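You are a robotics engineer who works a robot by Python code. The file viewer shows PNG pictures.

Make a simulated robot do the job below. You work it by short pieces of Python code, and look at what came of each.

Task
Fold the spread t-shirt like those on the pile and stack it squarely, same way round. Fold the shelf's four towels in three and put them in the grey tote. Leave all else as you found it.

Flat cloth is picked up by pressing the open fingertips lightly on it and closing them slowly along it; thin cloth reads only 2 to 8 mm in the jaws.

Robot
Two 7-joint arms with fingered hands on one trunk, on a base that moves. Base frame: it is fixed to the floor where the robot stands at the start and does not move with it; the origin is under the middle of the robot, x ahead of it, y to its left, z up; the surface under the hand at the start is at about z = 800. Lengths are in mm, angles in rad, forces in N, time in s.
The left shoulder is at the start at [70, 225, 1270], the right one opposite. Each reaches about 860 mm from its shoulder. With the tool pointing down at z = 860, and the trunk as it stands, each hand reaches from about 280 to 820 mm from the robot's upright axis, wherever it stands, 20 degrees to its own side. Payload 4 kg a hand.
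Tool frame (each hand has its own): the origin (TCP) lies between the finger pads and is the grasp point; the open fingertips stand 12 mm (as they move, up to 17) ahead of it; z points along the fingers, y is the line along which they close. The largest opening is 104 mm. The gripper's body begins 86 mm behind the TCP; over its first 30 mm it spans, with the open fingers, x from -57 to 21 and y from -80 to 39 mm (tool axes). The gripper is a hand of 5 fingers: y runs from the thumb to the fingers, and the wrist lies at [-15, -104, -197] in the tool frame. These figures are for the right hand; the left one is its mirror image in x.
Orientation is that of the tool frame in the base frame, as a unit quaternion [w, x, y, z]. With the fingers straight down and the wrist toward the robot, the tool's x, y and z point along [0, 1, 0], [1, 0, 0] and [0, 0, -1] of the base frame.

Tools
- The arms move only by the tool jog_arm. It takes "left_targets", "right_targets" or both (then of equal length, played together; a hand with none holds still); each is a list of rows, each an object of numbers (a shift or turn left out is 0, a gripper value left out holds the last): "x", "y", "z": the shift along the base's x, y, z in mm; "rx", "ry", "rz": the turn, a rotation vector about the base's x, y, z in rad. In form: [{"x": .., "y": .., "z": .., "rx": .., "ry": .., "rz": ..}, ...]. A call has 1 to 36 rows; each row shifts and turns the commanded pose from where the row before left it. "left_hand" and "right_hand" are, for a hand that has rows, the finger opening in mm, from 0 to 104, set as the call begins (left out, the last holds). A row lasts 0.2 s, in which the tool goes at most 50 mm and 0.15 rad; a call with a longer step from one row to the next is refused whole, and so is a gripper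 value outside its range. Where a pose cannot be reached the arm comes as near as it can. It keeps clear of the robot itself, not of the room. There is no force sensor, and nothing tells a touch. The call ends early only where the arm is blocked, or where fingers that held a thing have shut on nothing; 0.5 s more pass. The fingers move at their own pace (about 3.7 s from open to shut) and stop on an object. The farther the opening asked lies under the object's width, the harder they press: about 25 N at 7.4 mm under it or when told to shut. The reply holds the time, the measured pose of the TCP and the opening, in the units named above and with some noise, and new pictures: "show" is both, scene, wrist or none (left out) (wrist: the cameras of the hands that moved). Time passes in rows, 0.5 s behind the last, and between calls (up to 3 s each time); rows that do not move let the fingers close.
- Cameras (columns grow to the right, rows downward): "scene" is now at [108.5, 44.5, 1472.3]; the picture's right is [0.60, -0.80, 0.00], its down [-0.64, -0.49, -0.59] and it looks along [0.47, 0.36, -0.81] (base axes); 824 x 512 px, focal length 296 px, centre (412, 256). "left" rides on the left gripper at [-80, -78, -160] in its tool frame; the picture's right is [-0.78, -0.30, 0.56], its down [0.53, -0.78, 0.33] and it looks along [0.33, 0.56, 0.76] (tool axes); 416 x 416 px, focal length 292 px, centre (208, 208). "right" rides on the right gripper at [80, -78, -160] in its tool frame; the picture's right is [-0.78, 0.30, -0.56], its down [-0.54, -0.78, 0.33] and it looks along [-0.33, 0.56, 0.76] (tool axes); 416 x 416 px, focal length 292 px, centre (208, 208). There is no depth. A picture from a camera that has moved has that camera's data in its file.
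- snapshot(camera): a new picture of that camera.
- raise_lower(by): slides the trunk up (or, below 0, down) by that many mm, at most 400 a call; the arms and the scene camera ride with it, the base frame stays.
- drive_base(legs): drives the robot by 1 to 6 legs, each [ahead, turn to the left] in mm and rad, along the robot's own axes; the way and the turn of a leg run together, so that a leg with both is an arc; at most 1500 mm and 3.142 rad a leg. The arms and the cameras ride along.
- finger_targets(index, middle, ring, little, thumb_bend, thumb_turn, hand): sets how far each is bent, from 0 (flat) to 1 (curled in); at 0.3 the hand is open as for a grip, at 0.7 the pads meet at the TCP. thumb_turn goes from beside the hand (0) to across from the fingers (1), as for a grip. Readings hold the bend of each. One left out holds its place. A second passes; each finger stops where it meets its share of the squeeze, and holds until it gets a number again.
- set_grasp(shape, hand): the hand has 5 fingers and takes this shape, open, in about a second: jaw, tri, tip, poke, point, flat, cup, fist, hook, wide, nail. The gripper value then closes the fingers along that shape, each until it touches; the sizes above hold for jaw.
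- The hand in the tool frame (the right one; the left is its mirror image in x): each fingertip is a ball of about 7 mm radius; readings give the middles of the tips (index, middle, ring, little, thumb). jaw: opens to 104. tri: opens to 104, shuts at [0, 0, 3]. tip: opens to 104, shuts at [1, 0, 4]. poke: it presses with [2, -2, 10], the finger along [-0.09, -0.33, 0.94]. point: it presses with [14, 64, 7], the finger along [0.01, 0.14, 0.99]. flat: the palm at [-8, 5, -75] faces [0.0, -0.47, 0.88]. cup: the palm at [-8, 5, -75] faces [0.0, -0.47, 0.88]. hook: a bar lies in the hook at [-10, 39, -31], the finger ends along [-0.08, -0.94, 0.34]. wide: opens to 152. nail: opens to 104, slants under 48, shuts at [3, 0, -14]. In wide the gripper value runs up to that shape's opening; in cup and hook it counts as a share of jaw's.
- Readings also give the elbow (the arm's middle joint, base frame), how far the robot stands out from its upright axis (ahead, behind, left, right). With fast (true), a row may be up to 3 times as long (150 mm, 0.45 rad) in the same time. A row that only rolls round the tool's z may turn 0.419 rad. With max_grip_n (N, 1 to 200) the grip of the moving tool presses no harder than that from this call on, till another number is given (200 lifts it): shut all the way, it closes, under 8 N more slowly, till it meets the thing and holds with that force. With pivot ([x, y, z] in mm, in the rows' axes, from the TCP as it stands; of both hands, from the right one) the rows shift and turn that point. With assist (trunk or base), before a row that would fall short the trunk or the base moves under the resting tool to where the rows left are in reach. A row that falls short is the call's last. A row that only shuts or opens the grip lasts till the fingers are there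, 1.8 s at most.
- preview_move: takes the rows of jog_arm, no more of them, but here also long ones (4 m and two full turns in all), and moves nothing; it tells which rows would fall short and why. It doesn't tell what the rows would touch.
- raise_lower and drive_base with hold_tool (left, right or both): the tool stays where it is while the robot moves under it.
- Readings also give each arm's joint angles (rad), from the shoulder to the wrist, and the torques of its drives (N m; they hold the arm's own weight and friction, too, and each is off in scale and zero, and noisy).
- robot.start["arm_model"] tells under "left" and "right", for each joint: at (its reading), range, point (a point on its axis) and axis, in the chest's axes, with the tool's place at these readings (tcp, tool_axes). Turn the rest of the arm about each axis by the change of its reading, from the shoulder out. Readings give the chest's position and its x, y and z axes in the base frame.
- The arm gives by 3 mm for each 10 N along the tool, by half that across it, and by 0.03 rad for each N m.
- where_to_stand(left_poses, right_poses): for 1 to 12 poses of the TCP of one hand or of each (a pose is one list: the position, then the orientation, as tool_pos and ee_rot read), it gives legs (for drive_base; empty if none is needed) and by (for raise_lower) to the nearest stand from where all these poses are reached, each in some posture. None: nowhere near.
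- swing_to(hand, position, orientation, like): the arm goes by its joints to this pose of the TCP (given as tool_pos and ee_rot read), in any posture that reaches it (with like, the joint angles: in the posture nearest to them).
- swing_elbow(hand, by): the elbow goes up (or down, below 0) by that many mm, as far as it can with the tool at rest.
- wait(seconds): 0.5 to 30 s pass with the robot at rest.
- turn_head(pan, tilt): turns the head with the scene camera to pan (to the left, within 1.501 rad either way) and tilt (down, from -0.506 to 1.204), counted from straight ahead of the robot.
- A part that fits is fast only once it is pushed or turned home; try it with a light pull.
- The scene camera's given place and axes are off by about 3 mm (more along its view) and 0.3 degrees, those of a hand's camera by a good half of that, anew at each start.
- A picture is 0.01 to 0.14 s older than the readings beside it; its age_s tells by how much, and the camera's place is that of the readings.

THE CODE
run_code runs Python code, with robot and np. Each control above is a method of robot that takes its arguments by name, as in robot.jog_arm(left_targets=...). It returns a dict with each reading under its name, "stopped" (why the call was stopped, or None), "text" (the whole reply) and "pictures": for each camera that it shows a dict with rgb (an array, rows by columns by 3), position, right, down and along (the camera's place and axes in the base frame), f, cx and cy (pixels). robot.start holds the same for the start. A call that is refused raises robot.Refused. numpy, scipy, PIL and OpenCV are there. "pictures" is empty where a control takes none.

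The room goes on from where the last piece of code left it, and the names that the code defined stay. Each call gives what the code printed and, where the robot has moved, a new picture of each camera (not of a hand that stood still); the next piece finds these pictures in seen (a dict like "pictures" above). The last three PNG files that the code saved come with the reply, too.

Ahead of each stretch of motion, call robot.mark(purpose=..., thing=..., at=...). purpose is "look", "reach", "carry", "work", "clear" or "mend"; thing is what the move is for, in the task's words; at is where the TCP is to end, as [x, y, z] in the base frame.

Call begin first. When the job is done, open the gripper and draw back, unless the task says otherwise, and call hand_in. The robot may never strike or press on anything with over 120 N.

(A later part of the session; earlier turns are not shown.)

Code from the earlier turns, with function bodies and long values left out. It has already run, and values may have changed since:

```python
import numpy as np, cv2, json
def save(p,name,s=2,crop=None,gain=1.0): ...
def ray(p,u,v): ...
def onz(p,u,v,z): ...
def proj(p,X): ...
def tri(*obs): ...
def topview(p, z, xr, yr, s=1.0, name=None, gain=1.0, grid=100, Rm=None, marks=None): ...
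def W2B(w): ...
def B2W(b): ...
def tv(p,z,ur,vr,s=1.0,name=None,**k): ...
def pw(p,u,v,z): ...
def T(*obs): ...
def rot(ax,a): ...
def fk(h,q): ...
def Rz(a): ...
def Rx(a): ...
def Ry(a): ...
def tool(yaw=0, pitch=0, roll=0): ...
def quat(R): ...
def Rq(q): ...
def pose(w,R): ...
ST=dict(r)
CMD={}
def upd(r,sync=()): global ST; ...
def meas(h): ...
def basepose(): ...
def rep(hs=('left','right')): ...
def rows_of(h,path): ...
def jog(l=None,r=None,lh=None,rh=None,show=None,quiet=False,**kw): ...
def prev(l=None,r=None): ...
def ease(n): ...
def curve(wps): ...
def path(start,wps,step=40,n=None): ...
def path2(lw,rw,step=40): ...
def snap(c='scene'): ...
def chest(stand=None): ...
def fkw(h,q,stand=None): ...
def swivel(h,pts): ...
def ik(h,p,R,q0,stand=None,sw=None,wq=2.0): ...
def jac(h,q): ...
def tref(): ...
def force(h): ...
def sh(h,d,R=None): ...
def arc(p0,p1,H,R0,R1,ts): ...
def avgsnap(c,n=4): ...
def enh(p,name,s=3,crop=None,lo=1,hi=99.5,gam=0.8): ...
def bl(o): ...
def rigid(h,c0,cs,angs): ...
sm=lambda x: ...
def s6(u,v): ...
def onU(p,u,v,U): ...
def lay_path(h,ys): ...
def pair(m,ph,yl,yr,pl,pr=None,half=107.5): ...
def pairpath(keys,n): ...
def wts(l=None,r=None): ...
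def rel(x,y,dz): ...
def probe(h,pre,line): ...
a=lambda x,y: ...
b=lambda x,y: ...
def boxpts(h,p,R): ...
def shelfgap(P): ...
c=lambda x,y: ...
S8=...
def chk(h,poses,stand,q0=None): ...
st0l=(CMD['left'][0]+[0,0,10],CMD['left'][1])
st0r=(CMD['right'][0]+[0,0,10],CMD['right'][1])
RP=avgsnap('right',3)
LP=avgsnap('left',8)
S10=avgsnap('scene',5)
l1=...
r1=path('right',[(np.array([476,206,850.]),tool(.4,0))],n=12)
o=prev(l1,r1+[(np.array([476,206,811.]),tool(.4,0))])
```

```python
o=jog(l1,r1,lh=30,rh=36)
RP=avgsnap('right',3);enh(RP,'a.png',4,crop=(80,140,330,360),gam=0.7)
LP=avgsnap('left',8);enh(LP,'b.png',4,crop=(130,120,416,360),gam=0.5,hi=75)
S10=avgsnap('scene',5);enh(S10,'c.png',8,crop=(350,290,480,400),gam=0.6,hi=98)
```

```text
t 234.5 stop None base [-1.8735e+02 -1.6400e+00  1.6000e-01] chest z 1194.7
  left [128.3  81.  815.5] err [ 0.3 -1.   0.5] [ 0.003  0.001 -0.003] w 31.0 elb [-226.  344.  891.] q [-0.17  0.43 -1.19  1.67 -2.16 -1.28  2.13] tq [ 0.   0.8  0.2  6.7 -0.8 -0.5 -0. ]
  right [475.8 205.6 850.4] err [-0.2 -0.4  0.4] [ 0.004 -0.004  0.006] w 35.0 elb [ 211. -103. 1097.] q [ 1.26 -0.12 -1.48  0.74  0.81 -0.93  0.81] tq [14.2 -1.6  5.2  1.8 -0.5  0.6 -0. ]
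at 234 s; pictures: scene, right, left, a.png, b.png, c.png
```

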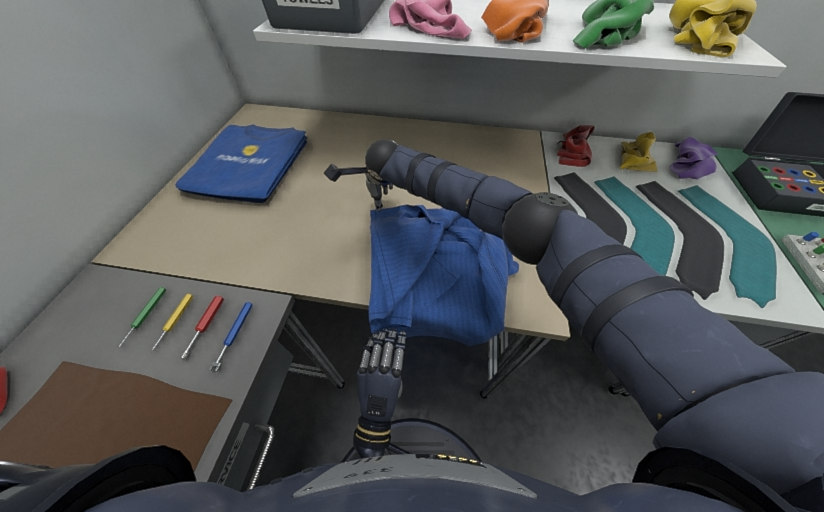

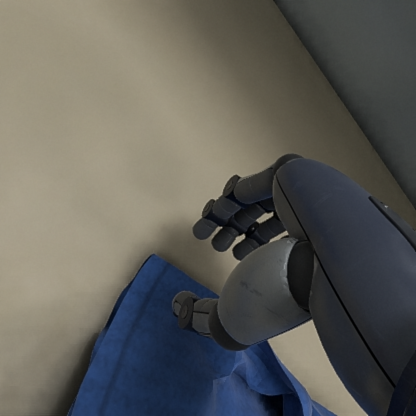

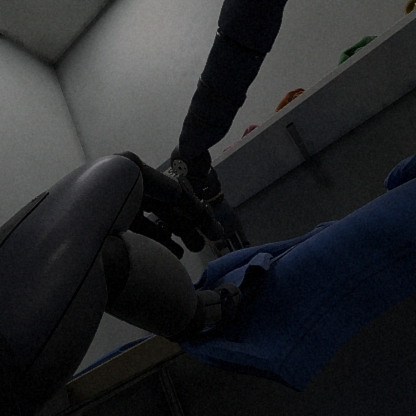

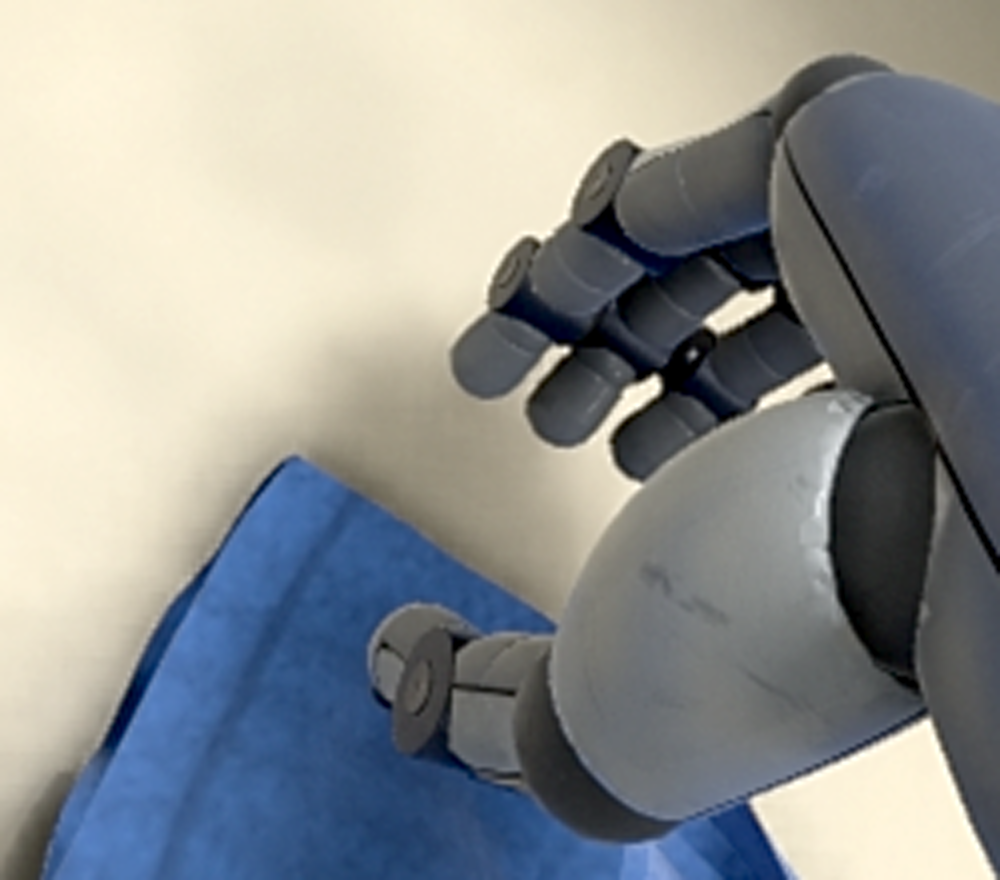

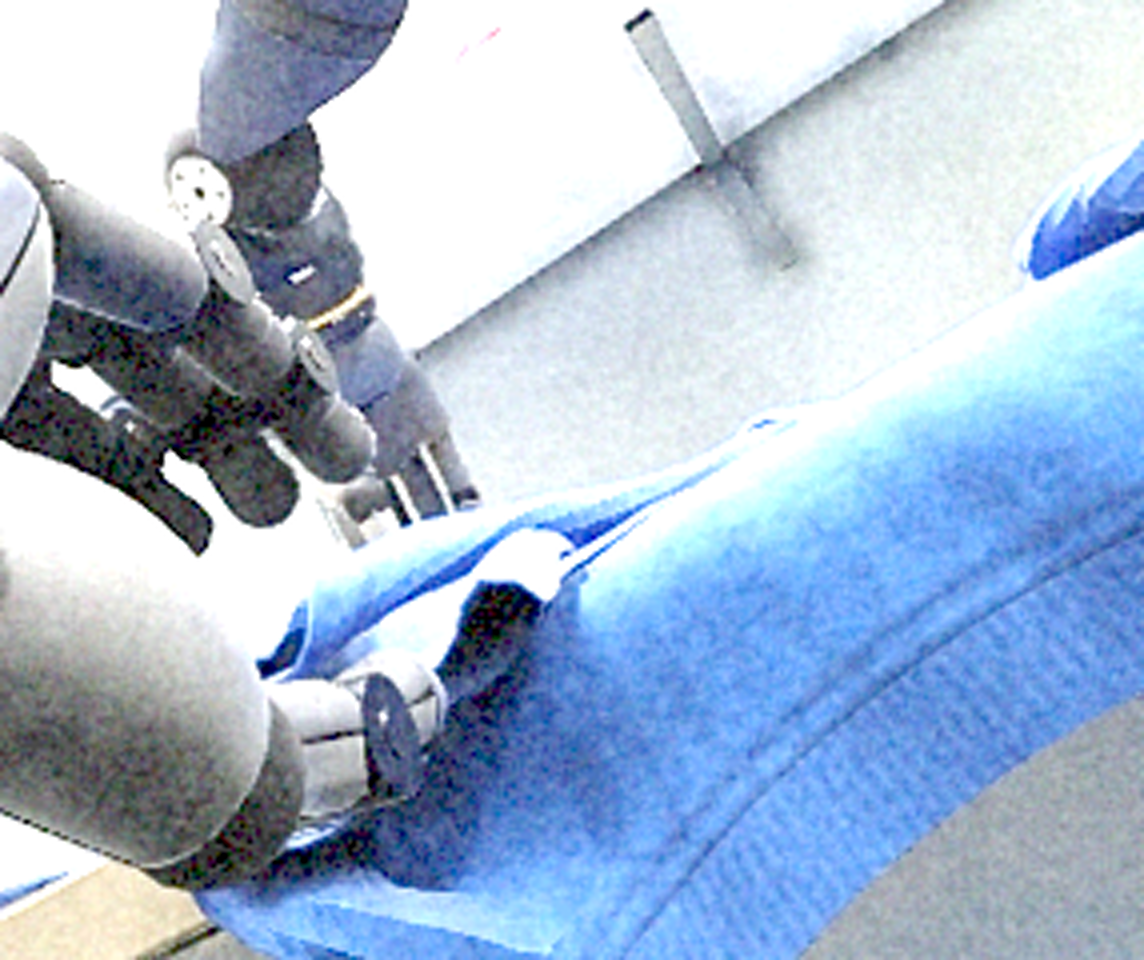

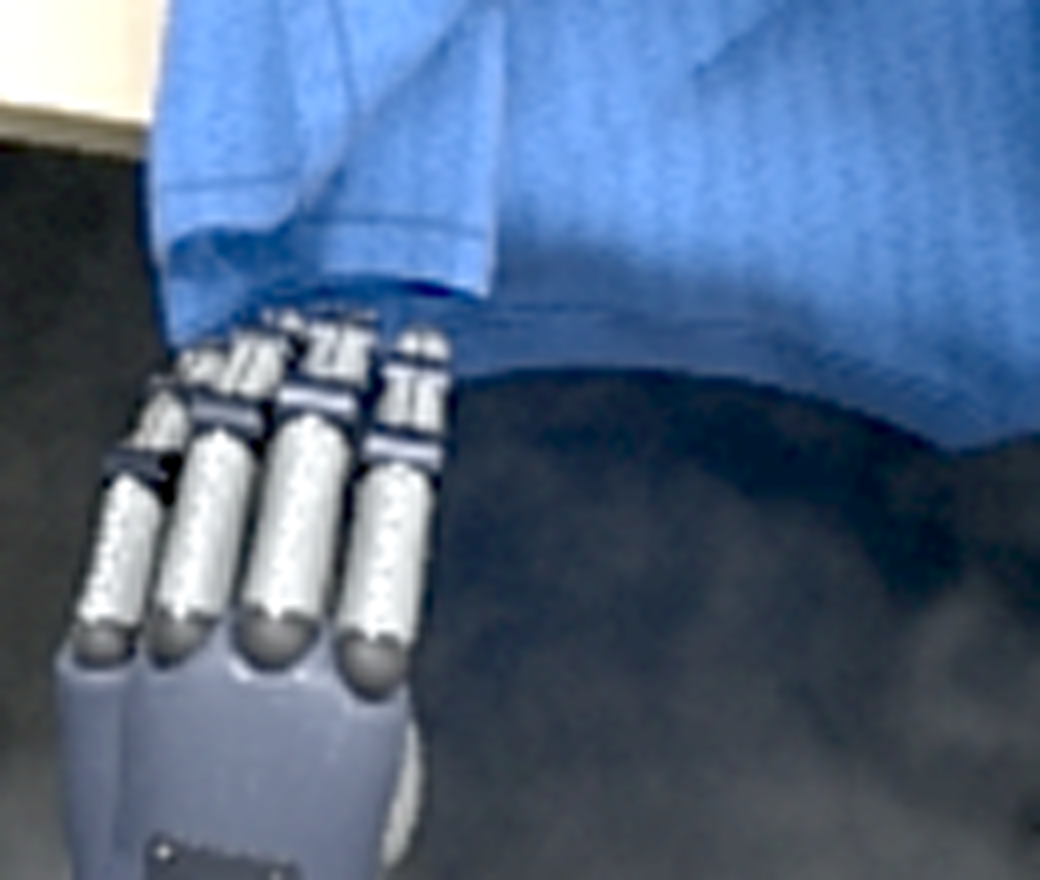

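```python
print('corner',T((LP,130+548/4,120+600/4),(S10,350+490/8,290+297/8)))
for x,y in[(495,582),(470,600),(455,640),(440,668),(500,660),(520,720),(700,800)]:
    print((x,y),[onU(LP,130+x/4,120+y/4,U).round() for U in (165,175,185)])
print('R corner',T((RP,80+295/4,140+456/4),(S8,280+234/5,150+343/5)), pw(RP,80+295/4,140+456/4,813), pw(RP,80+550/4,140+620/4,810))
```

```text
corner (array([166.3,  61.9, 799.3]), [1.9, 1.9])
(495, 582) [array([165.,  71., 807.]), array([175.,  74., 808.]), array([185.,  77., 809.])]
(470, 600) [array([165.,  77., 806.]), array([175.,  80., 807.]), array([185.,  84., 809.])]
(455, 640) [array([165.,  83., 801.]), array([175.,  87., 802.]), array([185.,  91., 803.])]
(440, 668) [array([165.,  88., 798.]), array([175.,  93., 799.]), array([185.,  97., 800.])]
(500, 660) [array([165.,  77., 794.]), array([175.,  81., 795.]), array([185.,  84., 795.])]
(520, 720) [array([165.,  79., 783.]), array([175.,  83., 783.]), array([185.,  86., 784.])]
(700, 800) [array([165.,  57., 759.]), array([175.,  60., 758.]), array([185.,  62., 757.])]
R corner (array([473.5, 226.3, 809. ]), [0.7, 0.7]) [470.9 227.2 813. ] [494.4 167.2 810. ]
at 234 s; pictures: none, as the robot has not moved
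```

```python
robot.mark(purpose='mend',thing='t-shirt hem corners',at=list(W2B([186,77,812])))
l1=path('left',[(np.array([145,77,811.]),tool(0,1.33)),(np.array([186,77,812.]),tool(0,1.33))],n=5)
r1=path('right',[(np.array([474,205,811.3]),tool(.4,0))],n=5)
o=jog(l1,r1)
LP=avgsnap('left',6);enh(LP,'a.png',4,crop=(130,120,416,360),gam=0.5,hi=75)
RP=avgsnap('right',2);enh(RP,'b.png',4,crop=(80,140,330,360),gam=0.7)
```

```text
t 235.9 stop None base [-1.8735e+02 -1.6400e+00  1.6000e-01] chest z 1194.8
  left [186.   76.2 812.6] err [ 0.  -0.8  0.6] [ 0.002  0.002 -0.004] w 31.0 elb [-190.  329.  880.] q [-0.07  0.37 -1.15  1.59 -2.1  -1.21  2.15] tq [ 1.8 -0.1  0.8  6.6 -0.9 -0.7  0. ]
  right [473.8 204.9 813. ] err [-0.2 -0.1  1.7] [ 0.004 -0.004  0.006] w 35.4 elb [ 200.  -92. 1079.] q [ 1.2  -0.16 -1.48  0.64  0.78 -0.85  0.79] tq [13.3 -2.4  4.5  1.3 -0.2  0.4 -0.1]
at 236 s; pictures: scene, right, left, a.png, b.png
```

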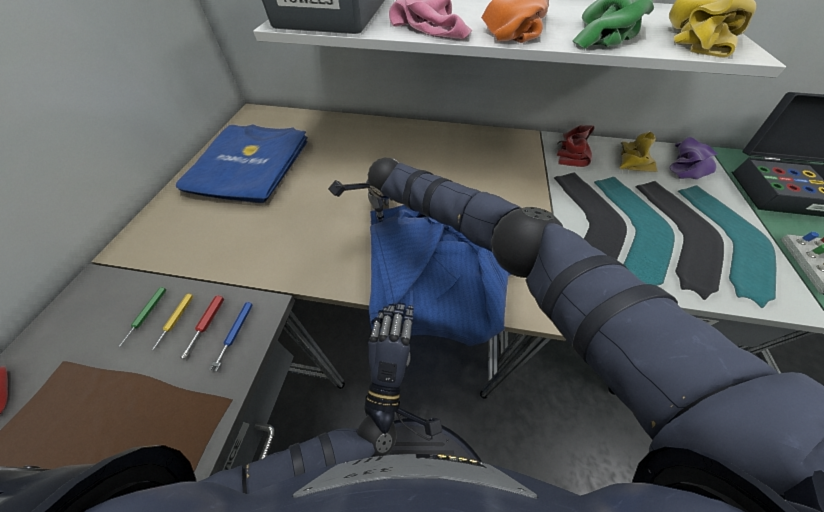

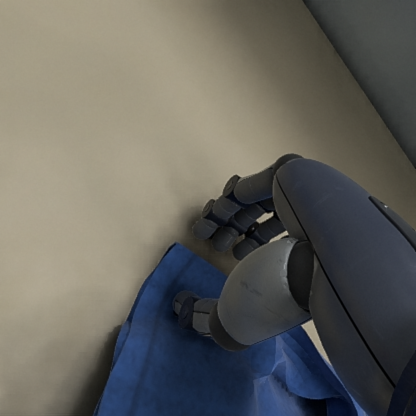

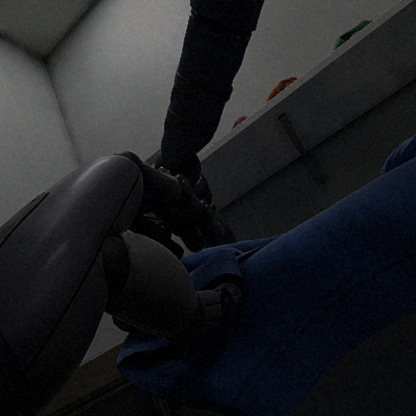

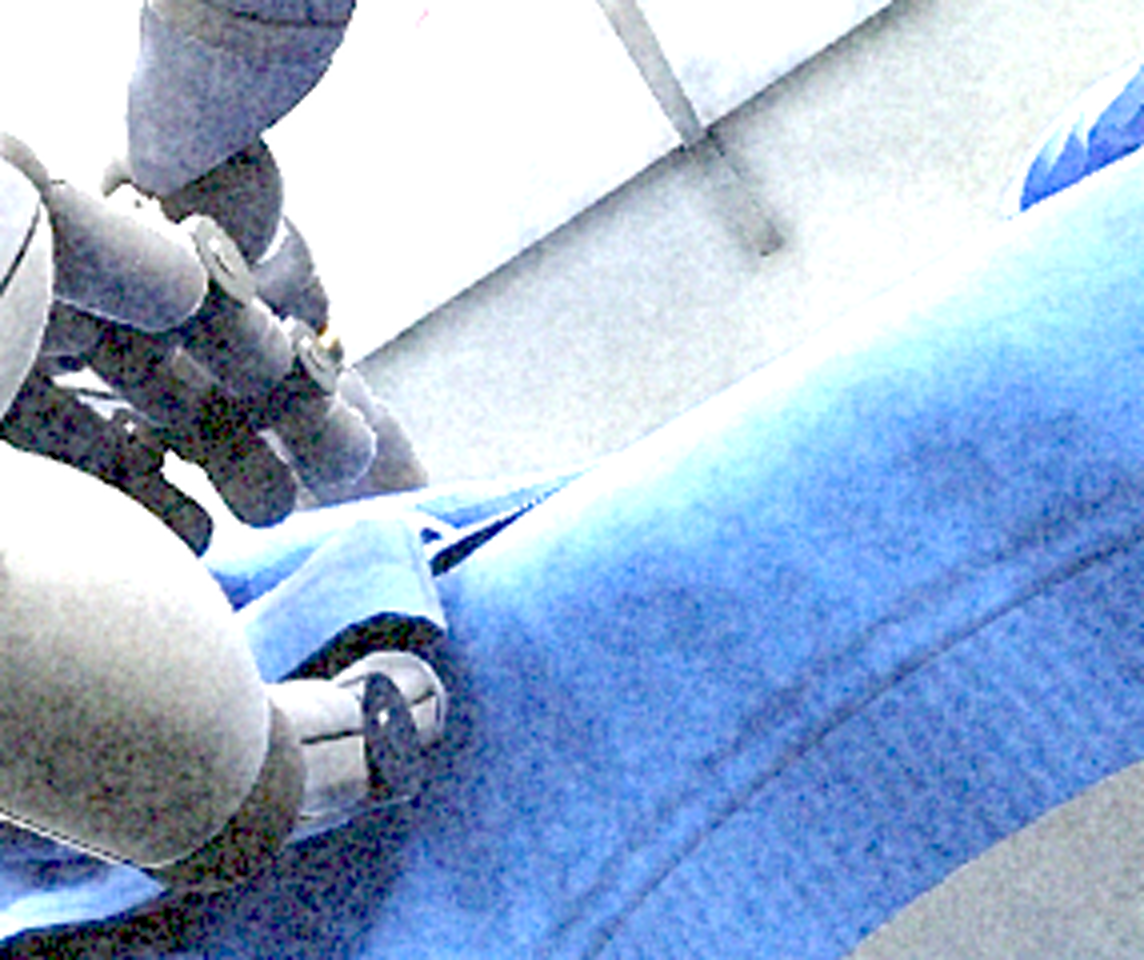

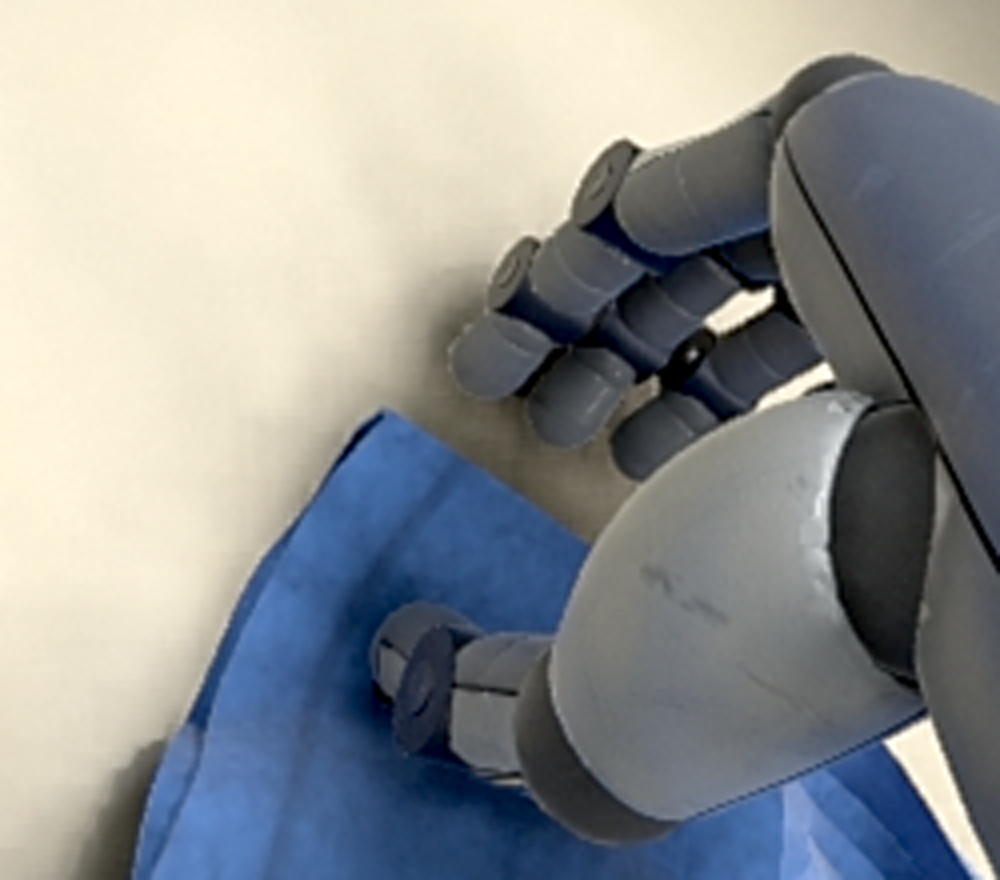

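```python
o=jog([CMD['left']]*2,[CMD['right']]*2,lh=0,rh=0)
for h in ('right','left'): print(h,ST[h+'_bend'],ST[h+'_fingertips'])
l1=path('left',[(np.array([192,80,850.]),tool(0,1.3)),(np.array([225,100,905.]),tool(-.1,1.1))],n=6)
r1=path('right',[(np.array([472,195,860.]),tool(.4,0.05)),(np.array([462,130,935.]),tool(.3,.25))],n=6)
o=prev(l1,r1)
if 'every row' in o['text'] and ST['left_grip_width']<12 and ST['right_grip_width']<12:
    o=jog(l1,r1)
    for h in ('right','left'): print(h,ST[h+'_bend'],ST[h+'_fingertips'])
S10=snap('scene');enh(S10,'c.png',5,crop=(300,130,560,380),gam=0.7)
```

```text
t 238.4 stop None base [-1.8735e+02 -1.6400e+00  1.6000e-01] chest z 1194.7
  left [185.5  76.2 812.7] err [-0.5 -0.8  0.7] [ 0.003  0.001 -0.003] w 0.0 elb [-190.  330.  880.] q [-0.07  0.37 -1.15  1.6  -2.1  -1.21  2.15] tq [ 2.3 -0.5  0.5  6.4 -0.8 -0.6  0. ]
  right [473.6 205.  813.4] err [-0.4 -0.   2.1] [ 0.006 -0.006  0.006] w 0.0 elb [ 200.  -92. 1079.] q [ 1.2  -0.16 -1.48  0.64  0.78 -0.85  0.79] tq [12.8 -1.7  3.9  1.3 -0.3  0.5 -0.1]
right [0.7, 0.72, 0.72, 0.72, 0.7, 1.0] [[5.8, 1.5, 3.8], [-12.4, -1.8, 3.6], [-28.0, -0.7, -0.3], [-42.8, 2.1, -11.6], [-0.1, -8.7, 2.8]]
left [0.7, 0.71, 0.72, 0.72, 0.7, 1.0] [[-6.2, 4.2, 3.8], [12.6, 2.0, 4.9], [28.0, 0.0, -0.5], [43.0, 1.2, -13.1], [0.6, -8.4, 3.1]]
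every row is in reach
left fingertips at the last pose, as now bent (base frame): [[177.0, 174.0, 908.0], [170.0, 194.0, 905.0], [161.0, 206.0, 905.0], [146.0, 217.0, 913.0], [168.0, 179.0, 895.0]]
right fingertips at the last pose, as now bent (base frame): [[374.0, 305.0, 932.0], [382.0, 289.0, 932.0], [393.0, 276.0, 935.0], [402.0, 265.0, 947.0], [369.0, 293.0, 930.0]]
t 240.5 stop None base [-1.8735e+02 -1.6400e+00  1.6000e-01] chest z 1193.9
  left [225.2 100.  905.6] err [ 0.2 -0.   0.6] [0.002 0.002 0.   ] w 0.0 elb [-201.  370.  896.] q [-0.09  0.5  -0.94  2.12 -1.53 -0.76  1.63] tq [ 3.   0.9  1.4  6.8 -1.  -0.2  0. ]
  right [462.1 129.4 934.9] err [ 0.1 -0.6 -0.1] [-0.    -0.002  0.007] w 0.0 elb [ 234. -228. 1110.] q [ 1.3   0.27 -1.48  1.45  0.48 -1.15  1.23] tq [13.7 -1.   7.8  1.2 -0.7  0.3 -0.1]
right [0.7, 0.72, 0.72, 0.72, 0.7, 1.0] [[5.8, 1.5, 3.8], [-12.4, -1.8, 3.6], [-28.0, -0.7, -0.3], [-42.8, 2.1, -11.6], [0.0, -9.0, 3.2]]
left [0.7, 0.71, 0.72, 0.72, 0.7, 1.0] [[-6.9, 4.7, 5.6], [12.6, 2.0, 4.9], [28.3, -0.8, -0.3], [43.0, 1.2, -13.1], [0.6, -8.4, 3.1]]
at 241 s; pictures: scene, right, left, c.png
```

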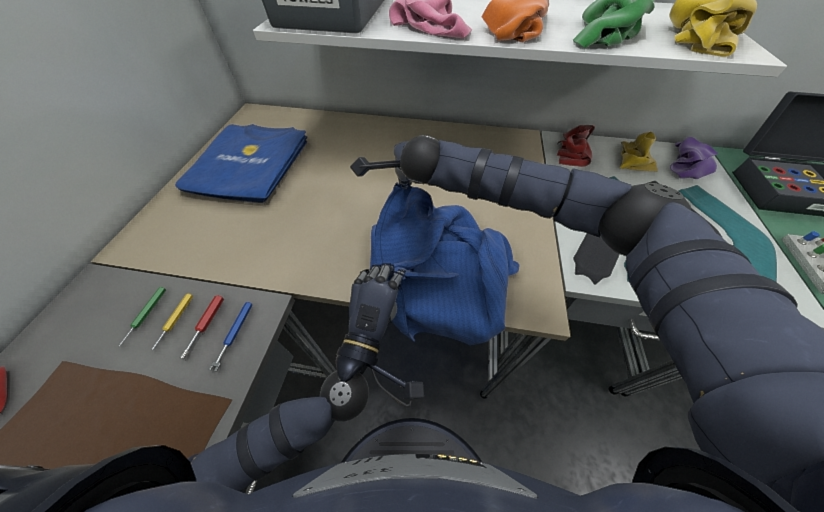

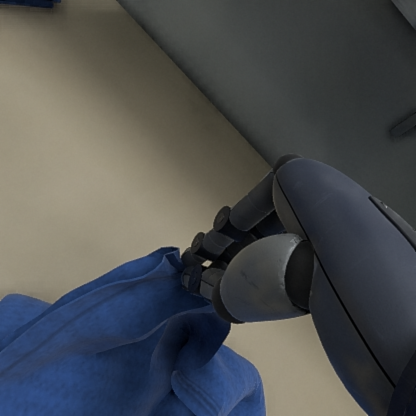

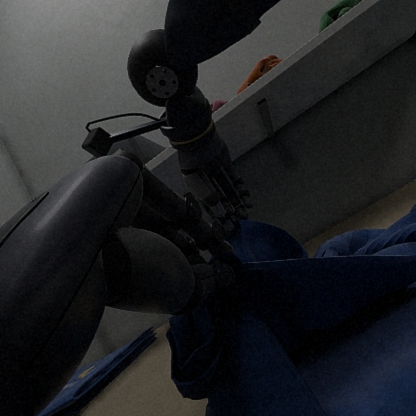

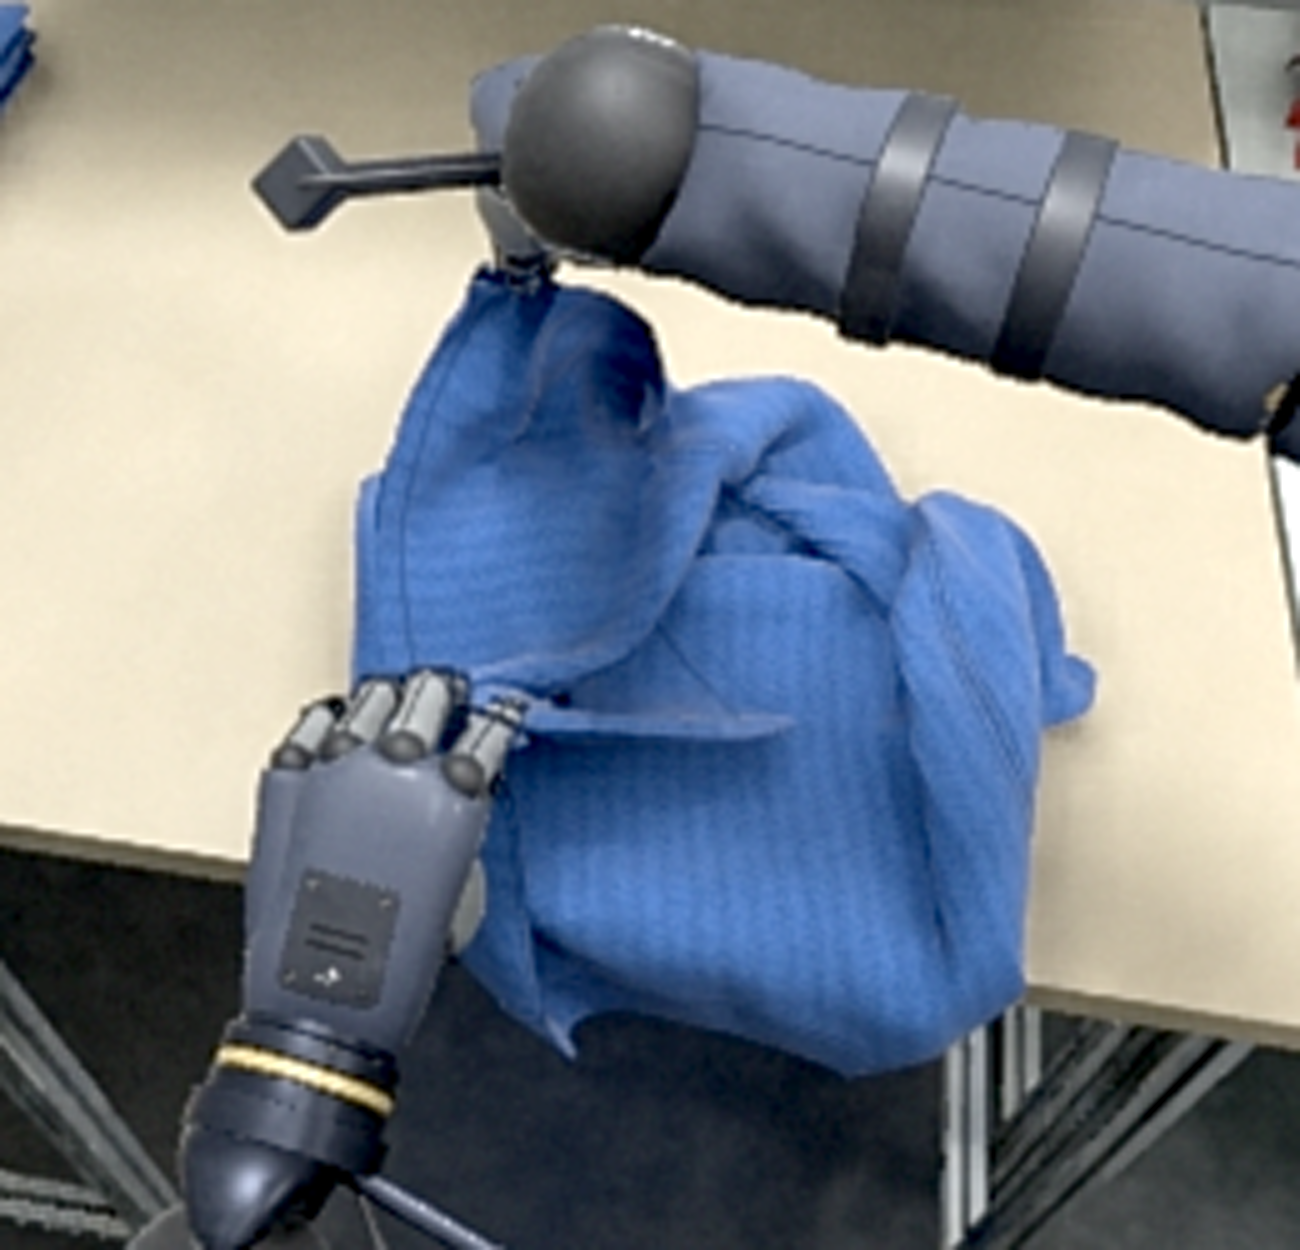

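```python
LP=avgsnap('left',12);enh(LP,'a.png',4,crop=(130,180,416,416),gam=0.55,hi=85)
S10=avgsnap('scene',6);enh(S10,'c.png',9,crop=(360,230,480,350),gam=0.7,hi=85)
```

```text
at 241 s; pictures: a.png, c.png
```

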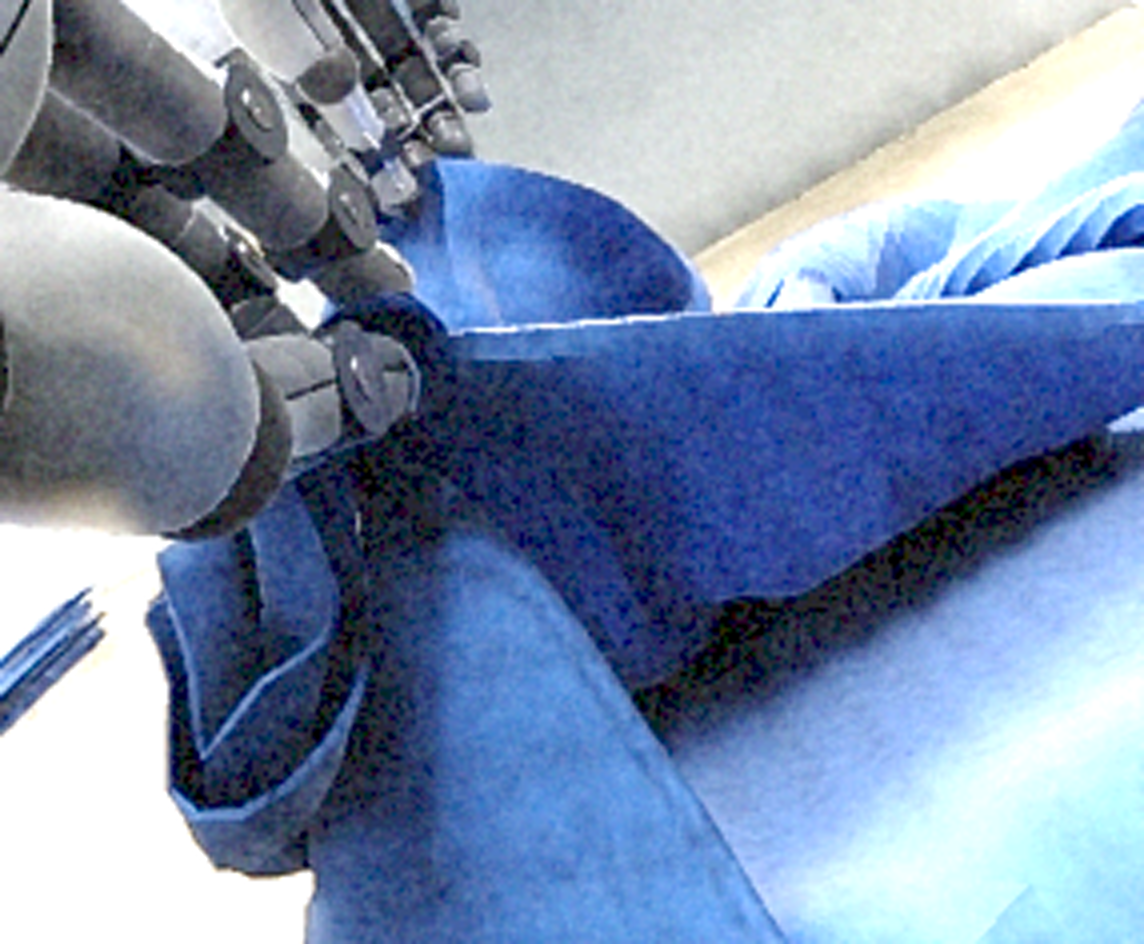

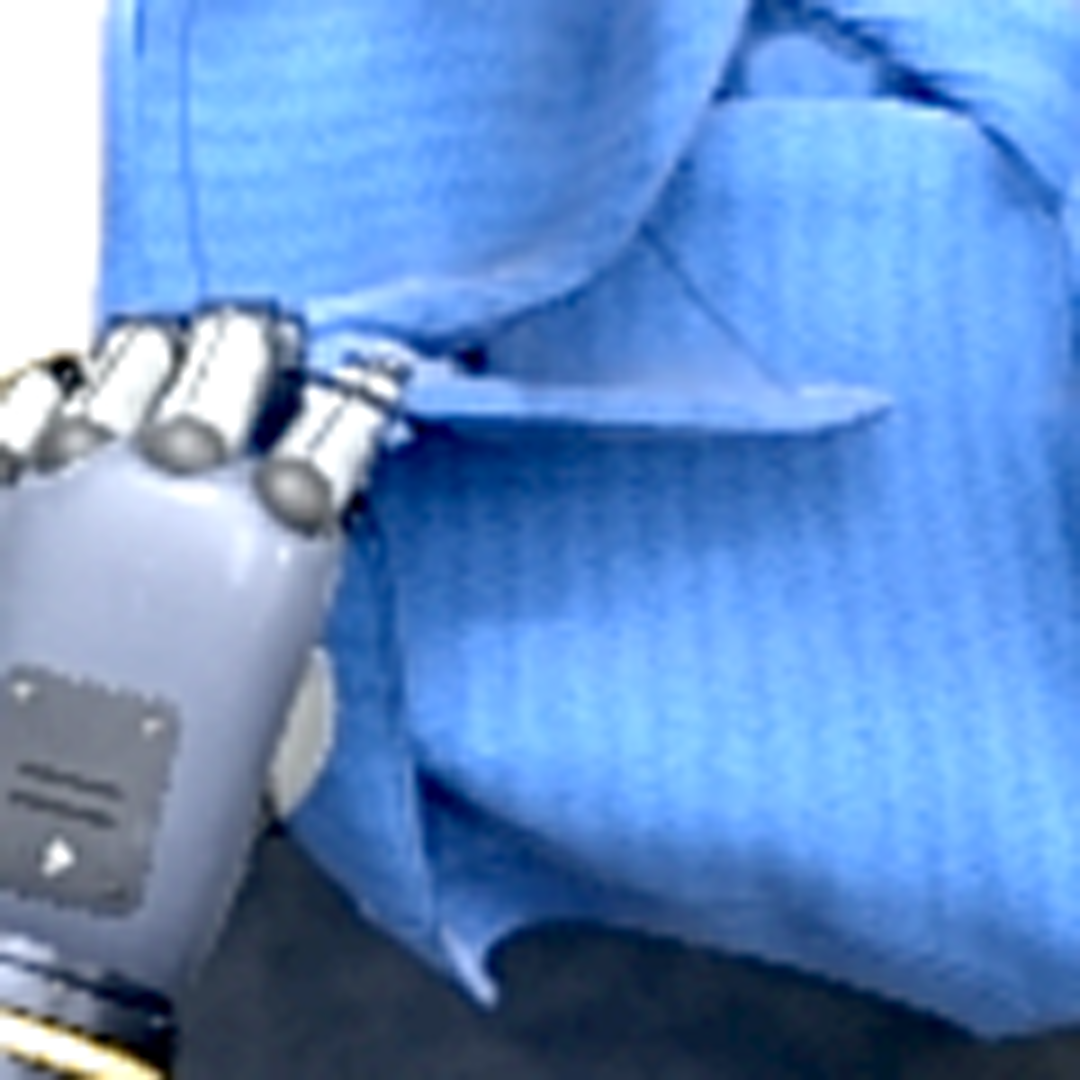

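```python
l1=path('left',[(np.array([195,82,850.]),tool(0,1.28)),(np.array([184,77,815.]),tool(0,1.33))],n=8)
r1=path('right',[(np.array([420,125,1040.]),tool(.45,.55)),(np.array([360,125,1150.]),tool(.55,.8))],n=8)
l2=path(l1[-1],[(np.array([135,80,822.]),tool(0,1.33)),(np.array([150,150,890.]),tool(-.15,1.3)),(np.array([215,230,915.]),tool(-.45,1.15))],n=10)
r2=path(r1[-1],[(np.array([345,122,1190.]),tool(.55,.85)),(np.array([325,120,1365.]),tool(.6,1.05))],n=10)
o=prev(l1+l2,r1+r2)
if 'every row' in o['text']:
    robot.mark(purpose='mend',thing='t-shirt hem corners',at=list(W2B([184,77,815])))
    o=jog(l1,r1)
    o=jog([CMD['left']]*2,None,lh=36)
    print(ST['left_fingertips'])
    S10=snap('scene');enh(S10,'c.png',5,crop=(300,130,560,380),gam=0.7)
```

```text
every row is in reach
left fingertips at the last pose, as now bent (base frame): [[115.0, 288.0, 918.0], [115.0, 308.0, 915.0], [110.0, 323.0, 914.0], [100.0, 339.0, 922.0], [109.0, 295.0, 905.0]]
right fingertips at the last pose, as now bent (base frame): [[250.0, 243.0, 1365.0], [264.0, 231.0, 1362.0], [276.0, 221.0, 1364.0], [284.0, 205.0, 1373.0], [252.0, 235.0, 1356.0]]
t 242.9 stop None base [-1.8735e+02 -1.6400e+00  1.6000e-01] chest z 1194.1
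  left [184.4  76.8 815.2] err [ 0.4 -0.2  0.2] [ 0.004 -0.     0.   ] w 0.0 elb [-194.  329.  880.] q [-0.08  0.37 -1.14  1.61 -2.1  -1.2   2.14] tq [ 1.7  0.   0.6  6.9 -0.8 -0.6  0. ]
  right [ 360.1  124.5 1150. ] err [ 0.1 -0.5  0. ] [ 0.001 -0.002  0.002] w 0.0 elb [ 230. -304. 1162.] q [ 1.45  0.51 -1.38  2.14  0.16 -1.26  1.36] tq [11.4  0.2  7.9  0.  -1.   0.4 -0. ]
t 244.4 stop None base [-1.8735e+02 -1.6400e+00  1.6000e-01] chest z 1194.1
  left [184.5  76.9 815.1] err [ 0.5 -0.1  0.1] [ 0.006  0.001 -0.   ] w 36.2 elb [-194.  329.  880.] q [-0.08  0.37 -1.14  1.61 -2.1  -1.2   2.14] tq [ 2.4 -0.9  0.5  6.6 -0.8 -0.6  0. ]
[[-6.1, 25.3, 4.2], [11.2, 25.1, 4.0], [27.6, 25.0, -0.1], [43.3, 28.3, -11.9], [-0.3, -26.4, 3.3]]
at 245 s; pictures: scene, right, left, c.png
```

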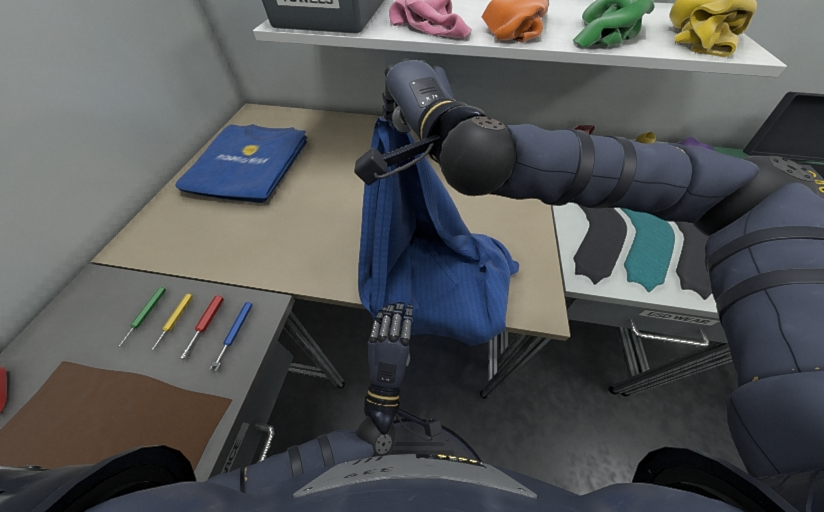

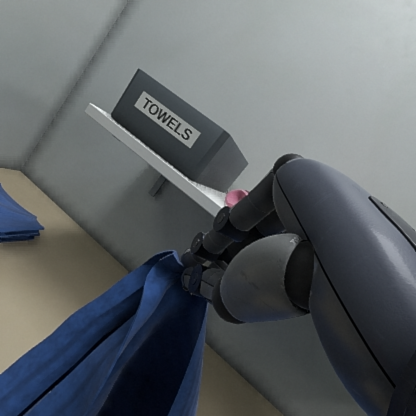

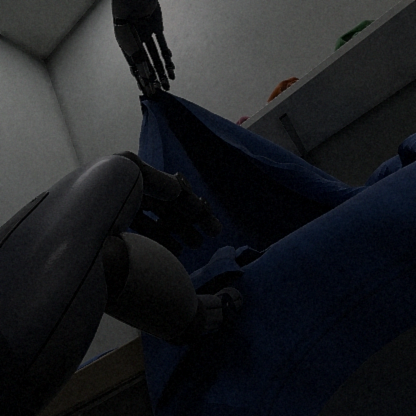

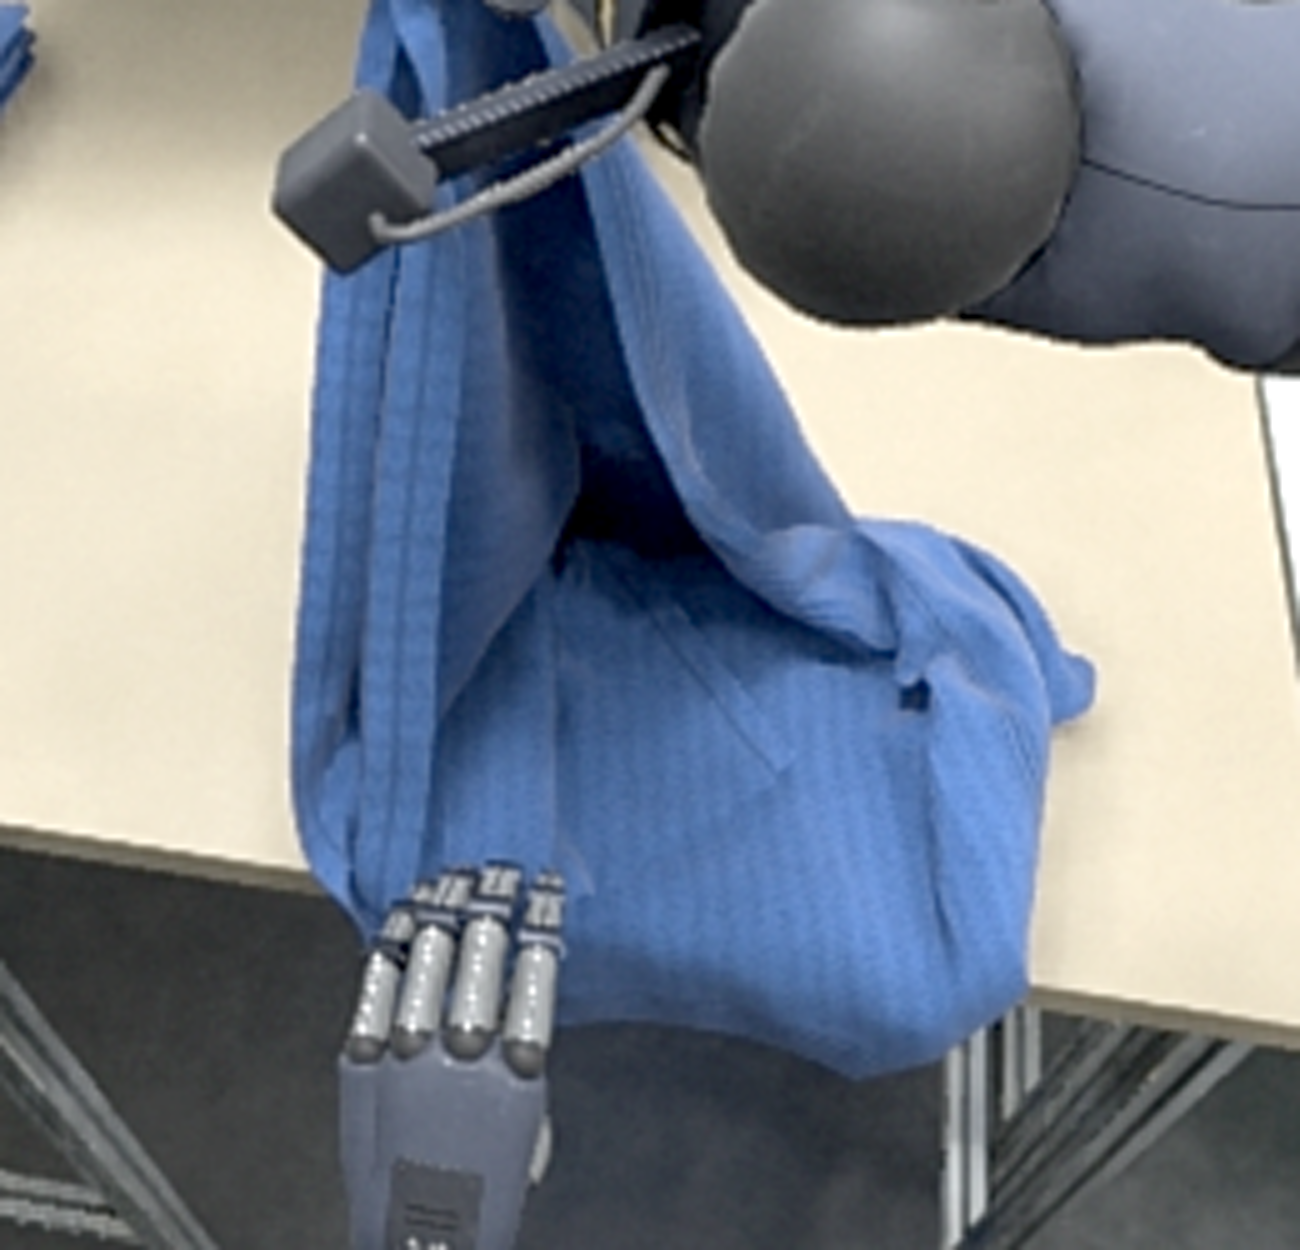

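```python
l2=path('left',[(np.array([135,80,820.]),tool(0,1.33)),(np.array([140,160,885.]),tool(-.15,1.3)),(np.array([190,240,915.]),tool(-.5,1.15))],n=10)
r2=path('right',[(np.array([352,124,1180.]),tool(.55,.85)),(np.array([320,120,1335.]),tool(.6,1.05))],n=10)
o=prev(l2,r2)
if 'every row' in o['text']:
    robot.mark(purpose='mend',thing='t-shirt hem corners',at=list(W2B([320,120,1335])))
    o=jog(l2,r2,lh=50)
    S10=avgsnap('scene',3);enh(S10,'c.png',5,crop=(300,130,560,380),gam=0.7)
    LP=avgsnap('left',8);enh(LP,'a.png',3,gam=0.55,hi=90)
```

```text
every row is in reach
left fingertips at the last pose, as now bent (base frame): [[95.0, 287.0, 936.0], [97.0, 304.0, 936.0], [95.0, 321.0, 938.0], [87.0, 337.0, 945.0], [74.0, 295.0, 890.0]]
right fingertips at the last pose, as now bent (base frame): [[246.0, 241.0, 1335.0], [259.0, 229.0, 1332.0], [272.0, 219.0, 1334.0], [280.0, 203.0, 1343.0], [247.0, 233.0, 1326.0]]
t 247.6 stop None base [-1.8735e+02 -1.6400e+00  1.6000e-01] chest z 1193.8
  left [189.9 239.  914.8] err [-0.1 -1.  -0.2] [ 0.003 -0.     0.   ] w 49.0 elb [-189.  537. 1069.] q [ 0.1   1.23 -1.05  2.08 -2.03 -0.8   2.78] tq [ 4.2  9.   4.1  5.  -0.2 -1.2  0. ]
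  right [ 320.   119.8 1335.2] err [-0.  -0.2  0.2] [-0.001 -0.004  0.   ] w 0.0 elb [ 230. -300. 1241.] q [ 1.7   0.49 -1.17  2.17  0.32 -1.3   1.28] tq [11.1  0.4  7.6 -1.1 -1.   0.5 -0.1]
at 248 s; pictures: scene, right, left, c.png, a.png
```

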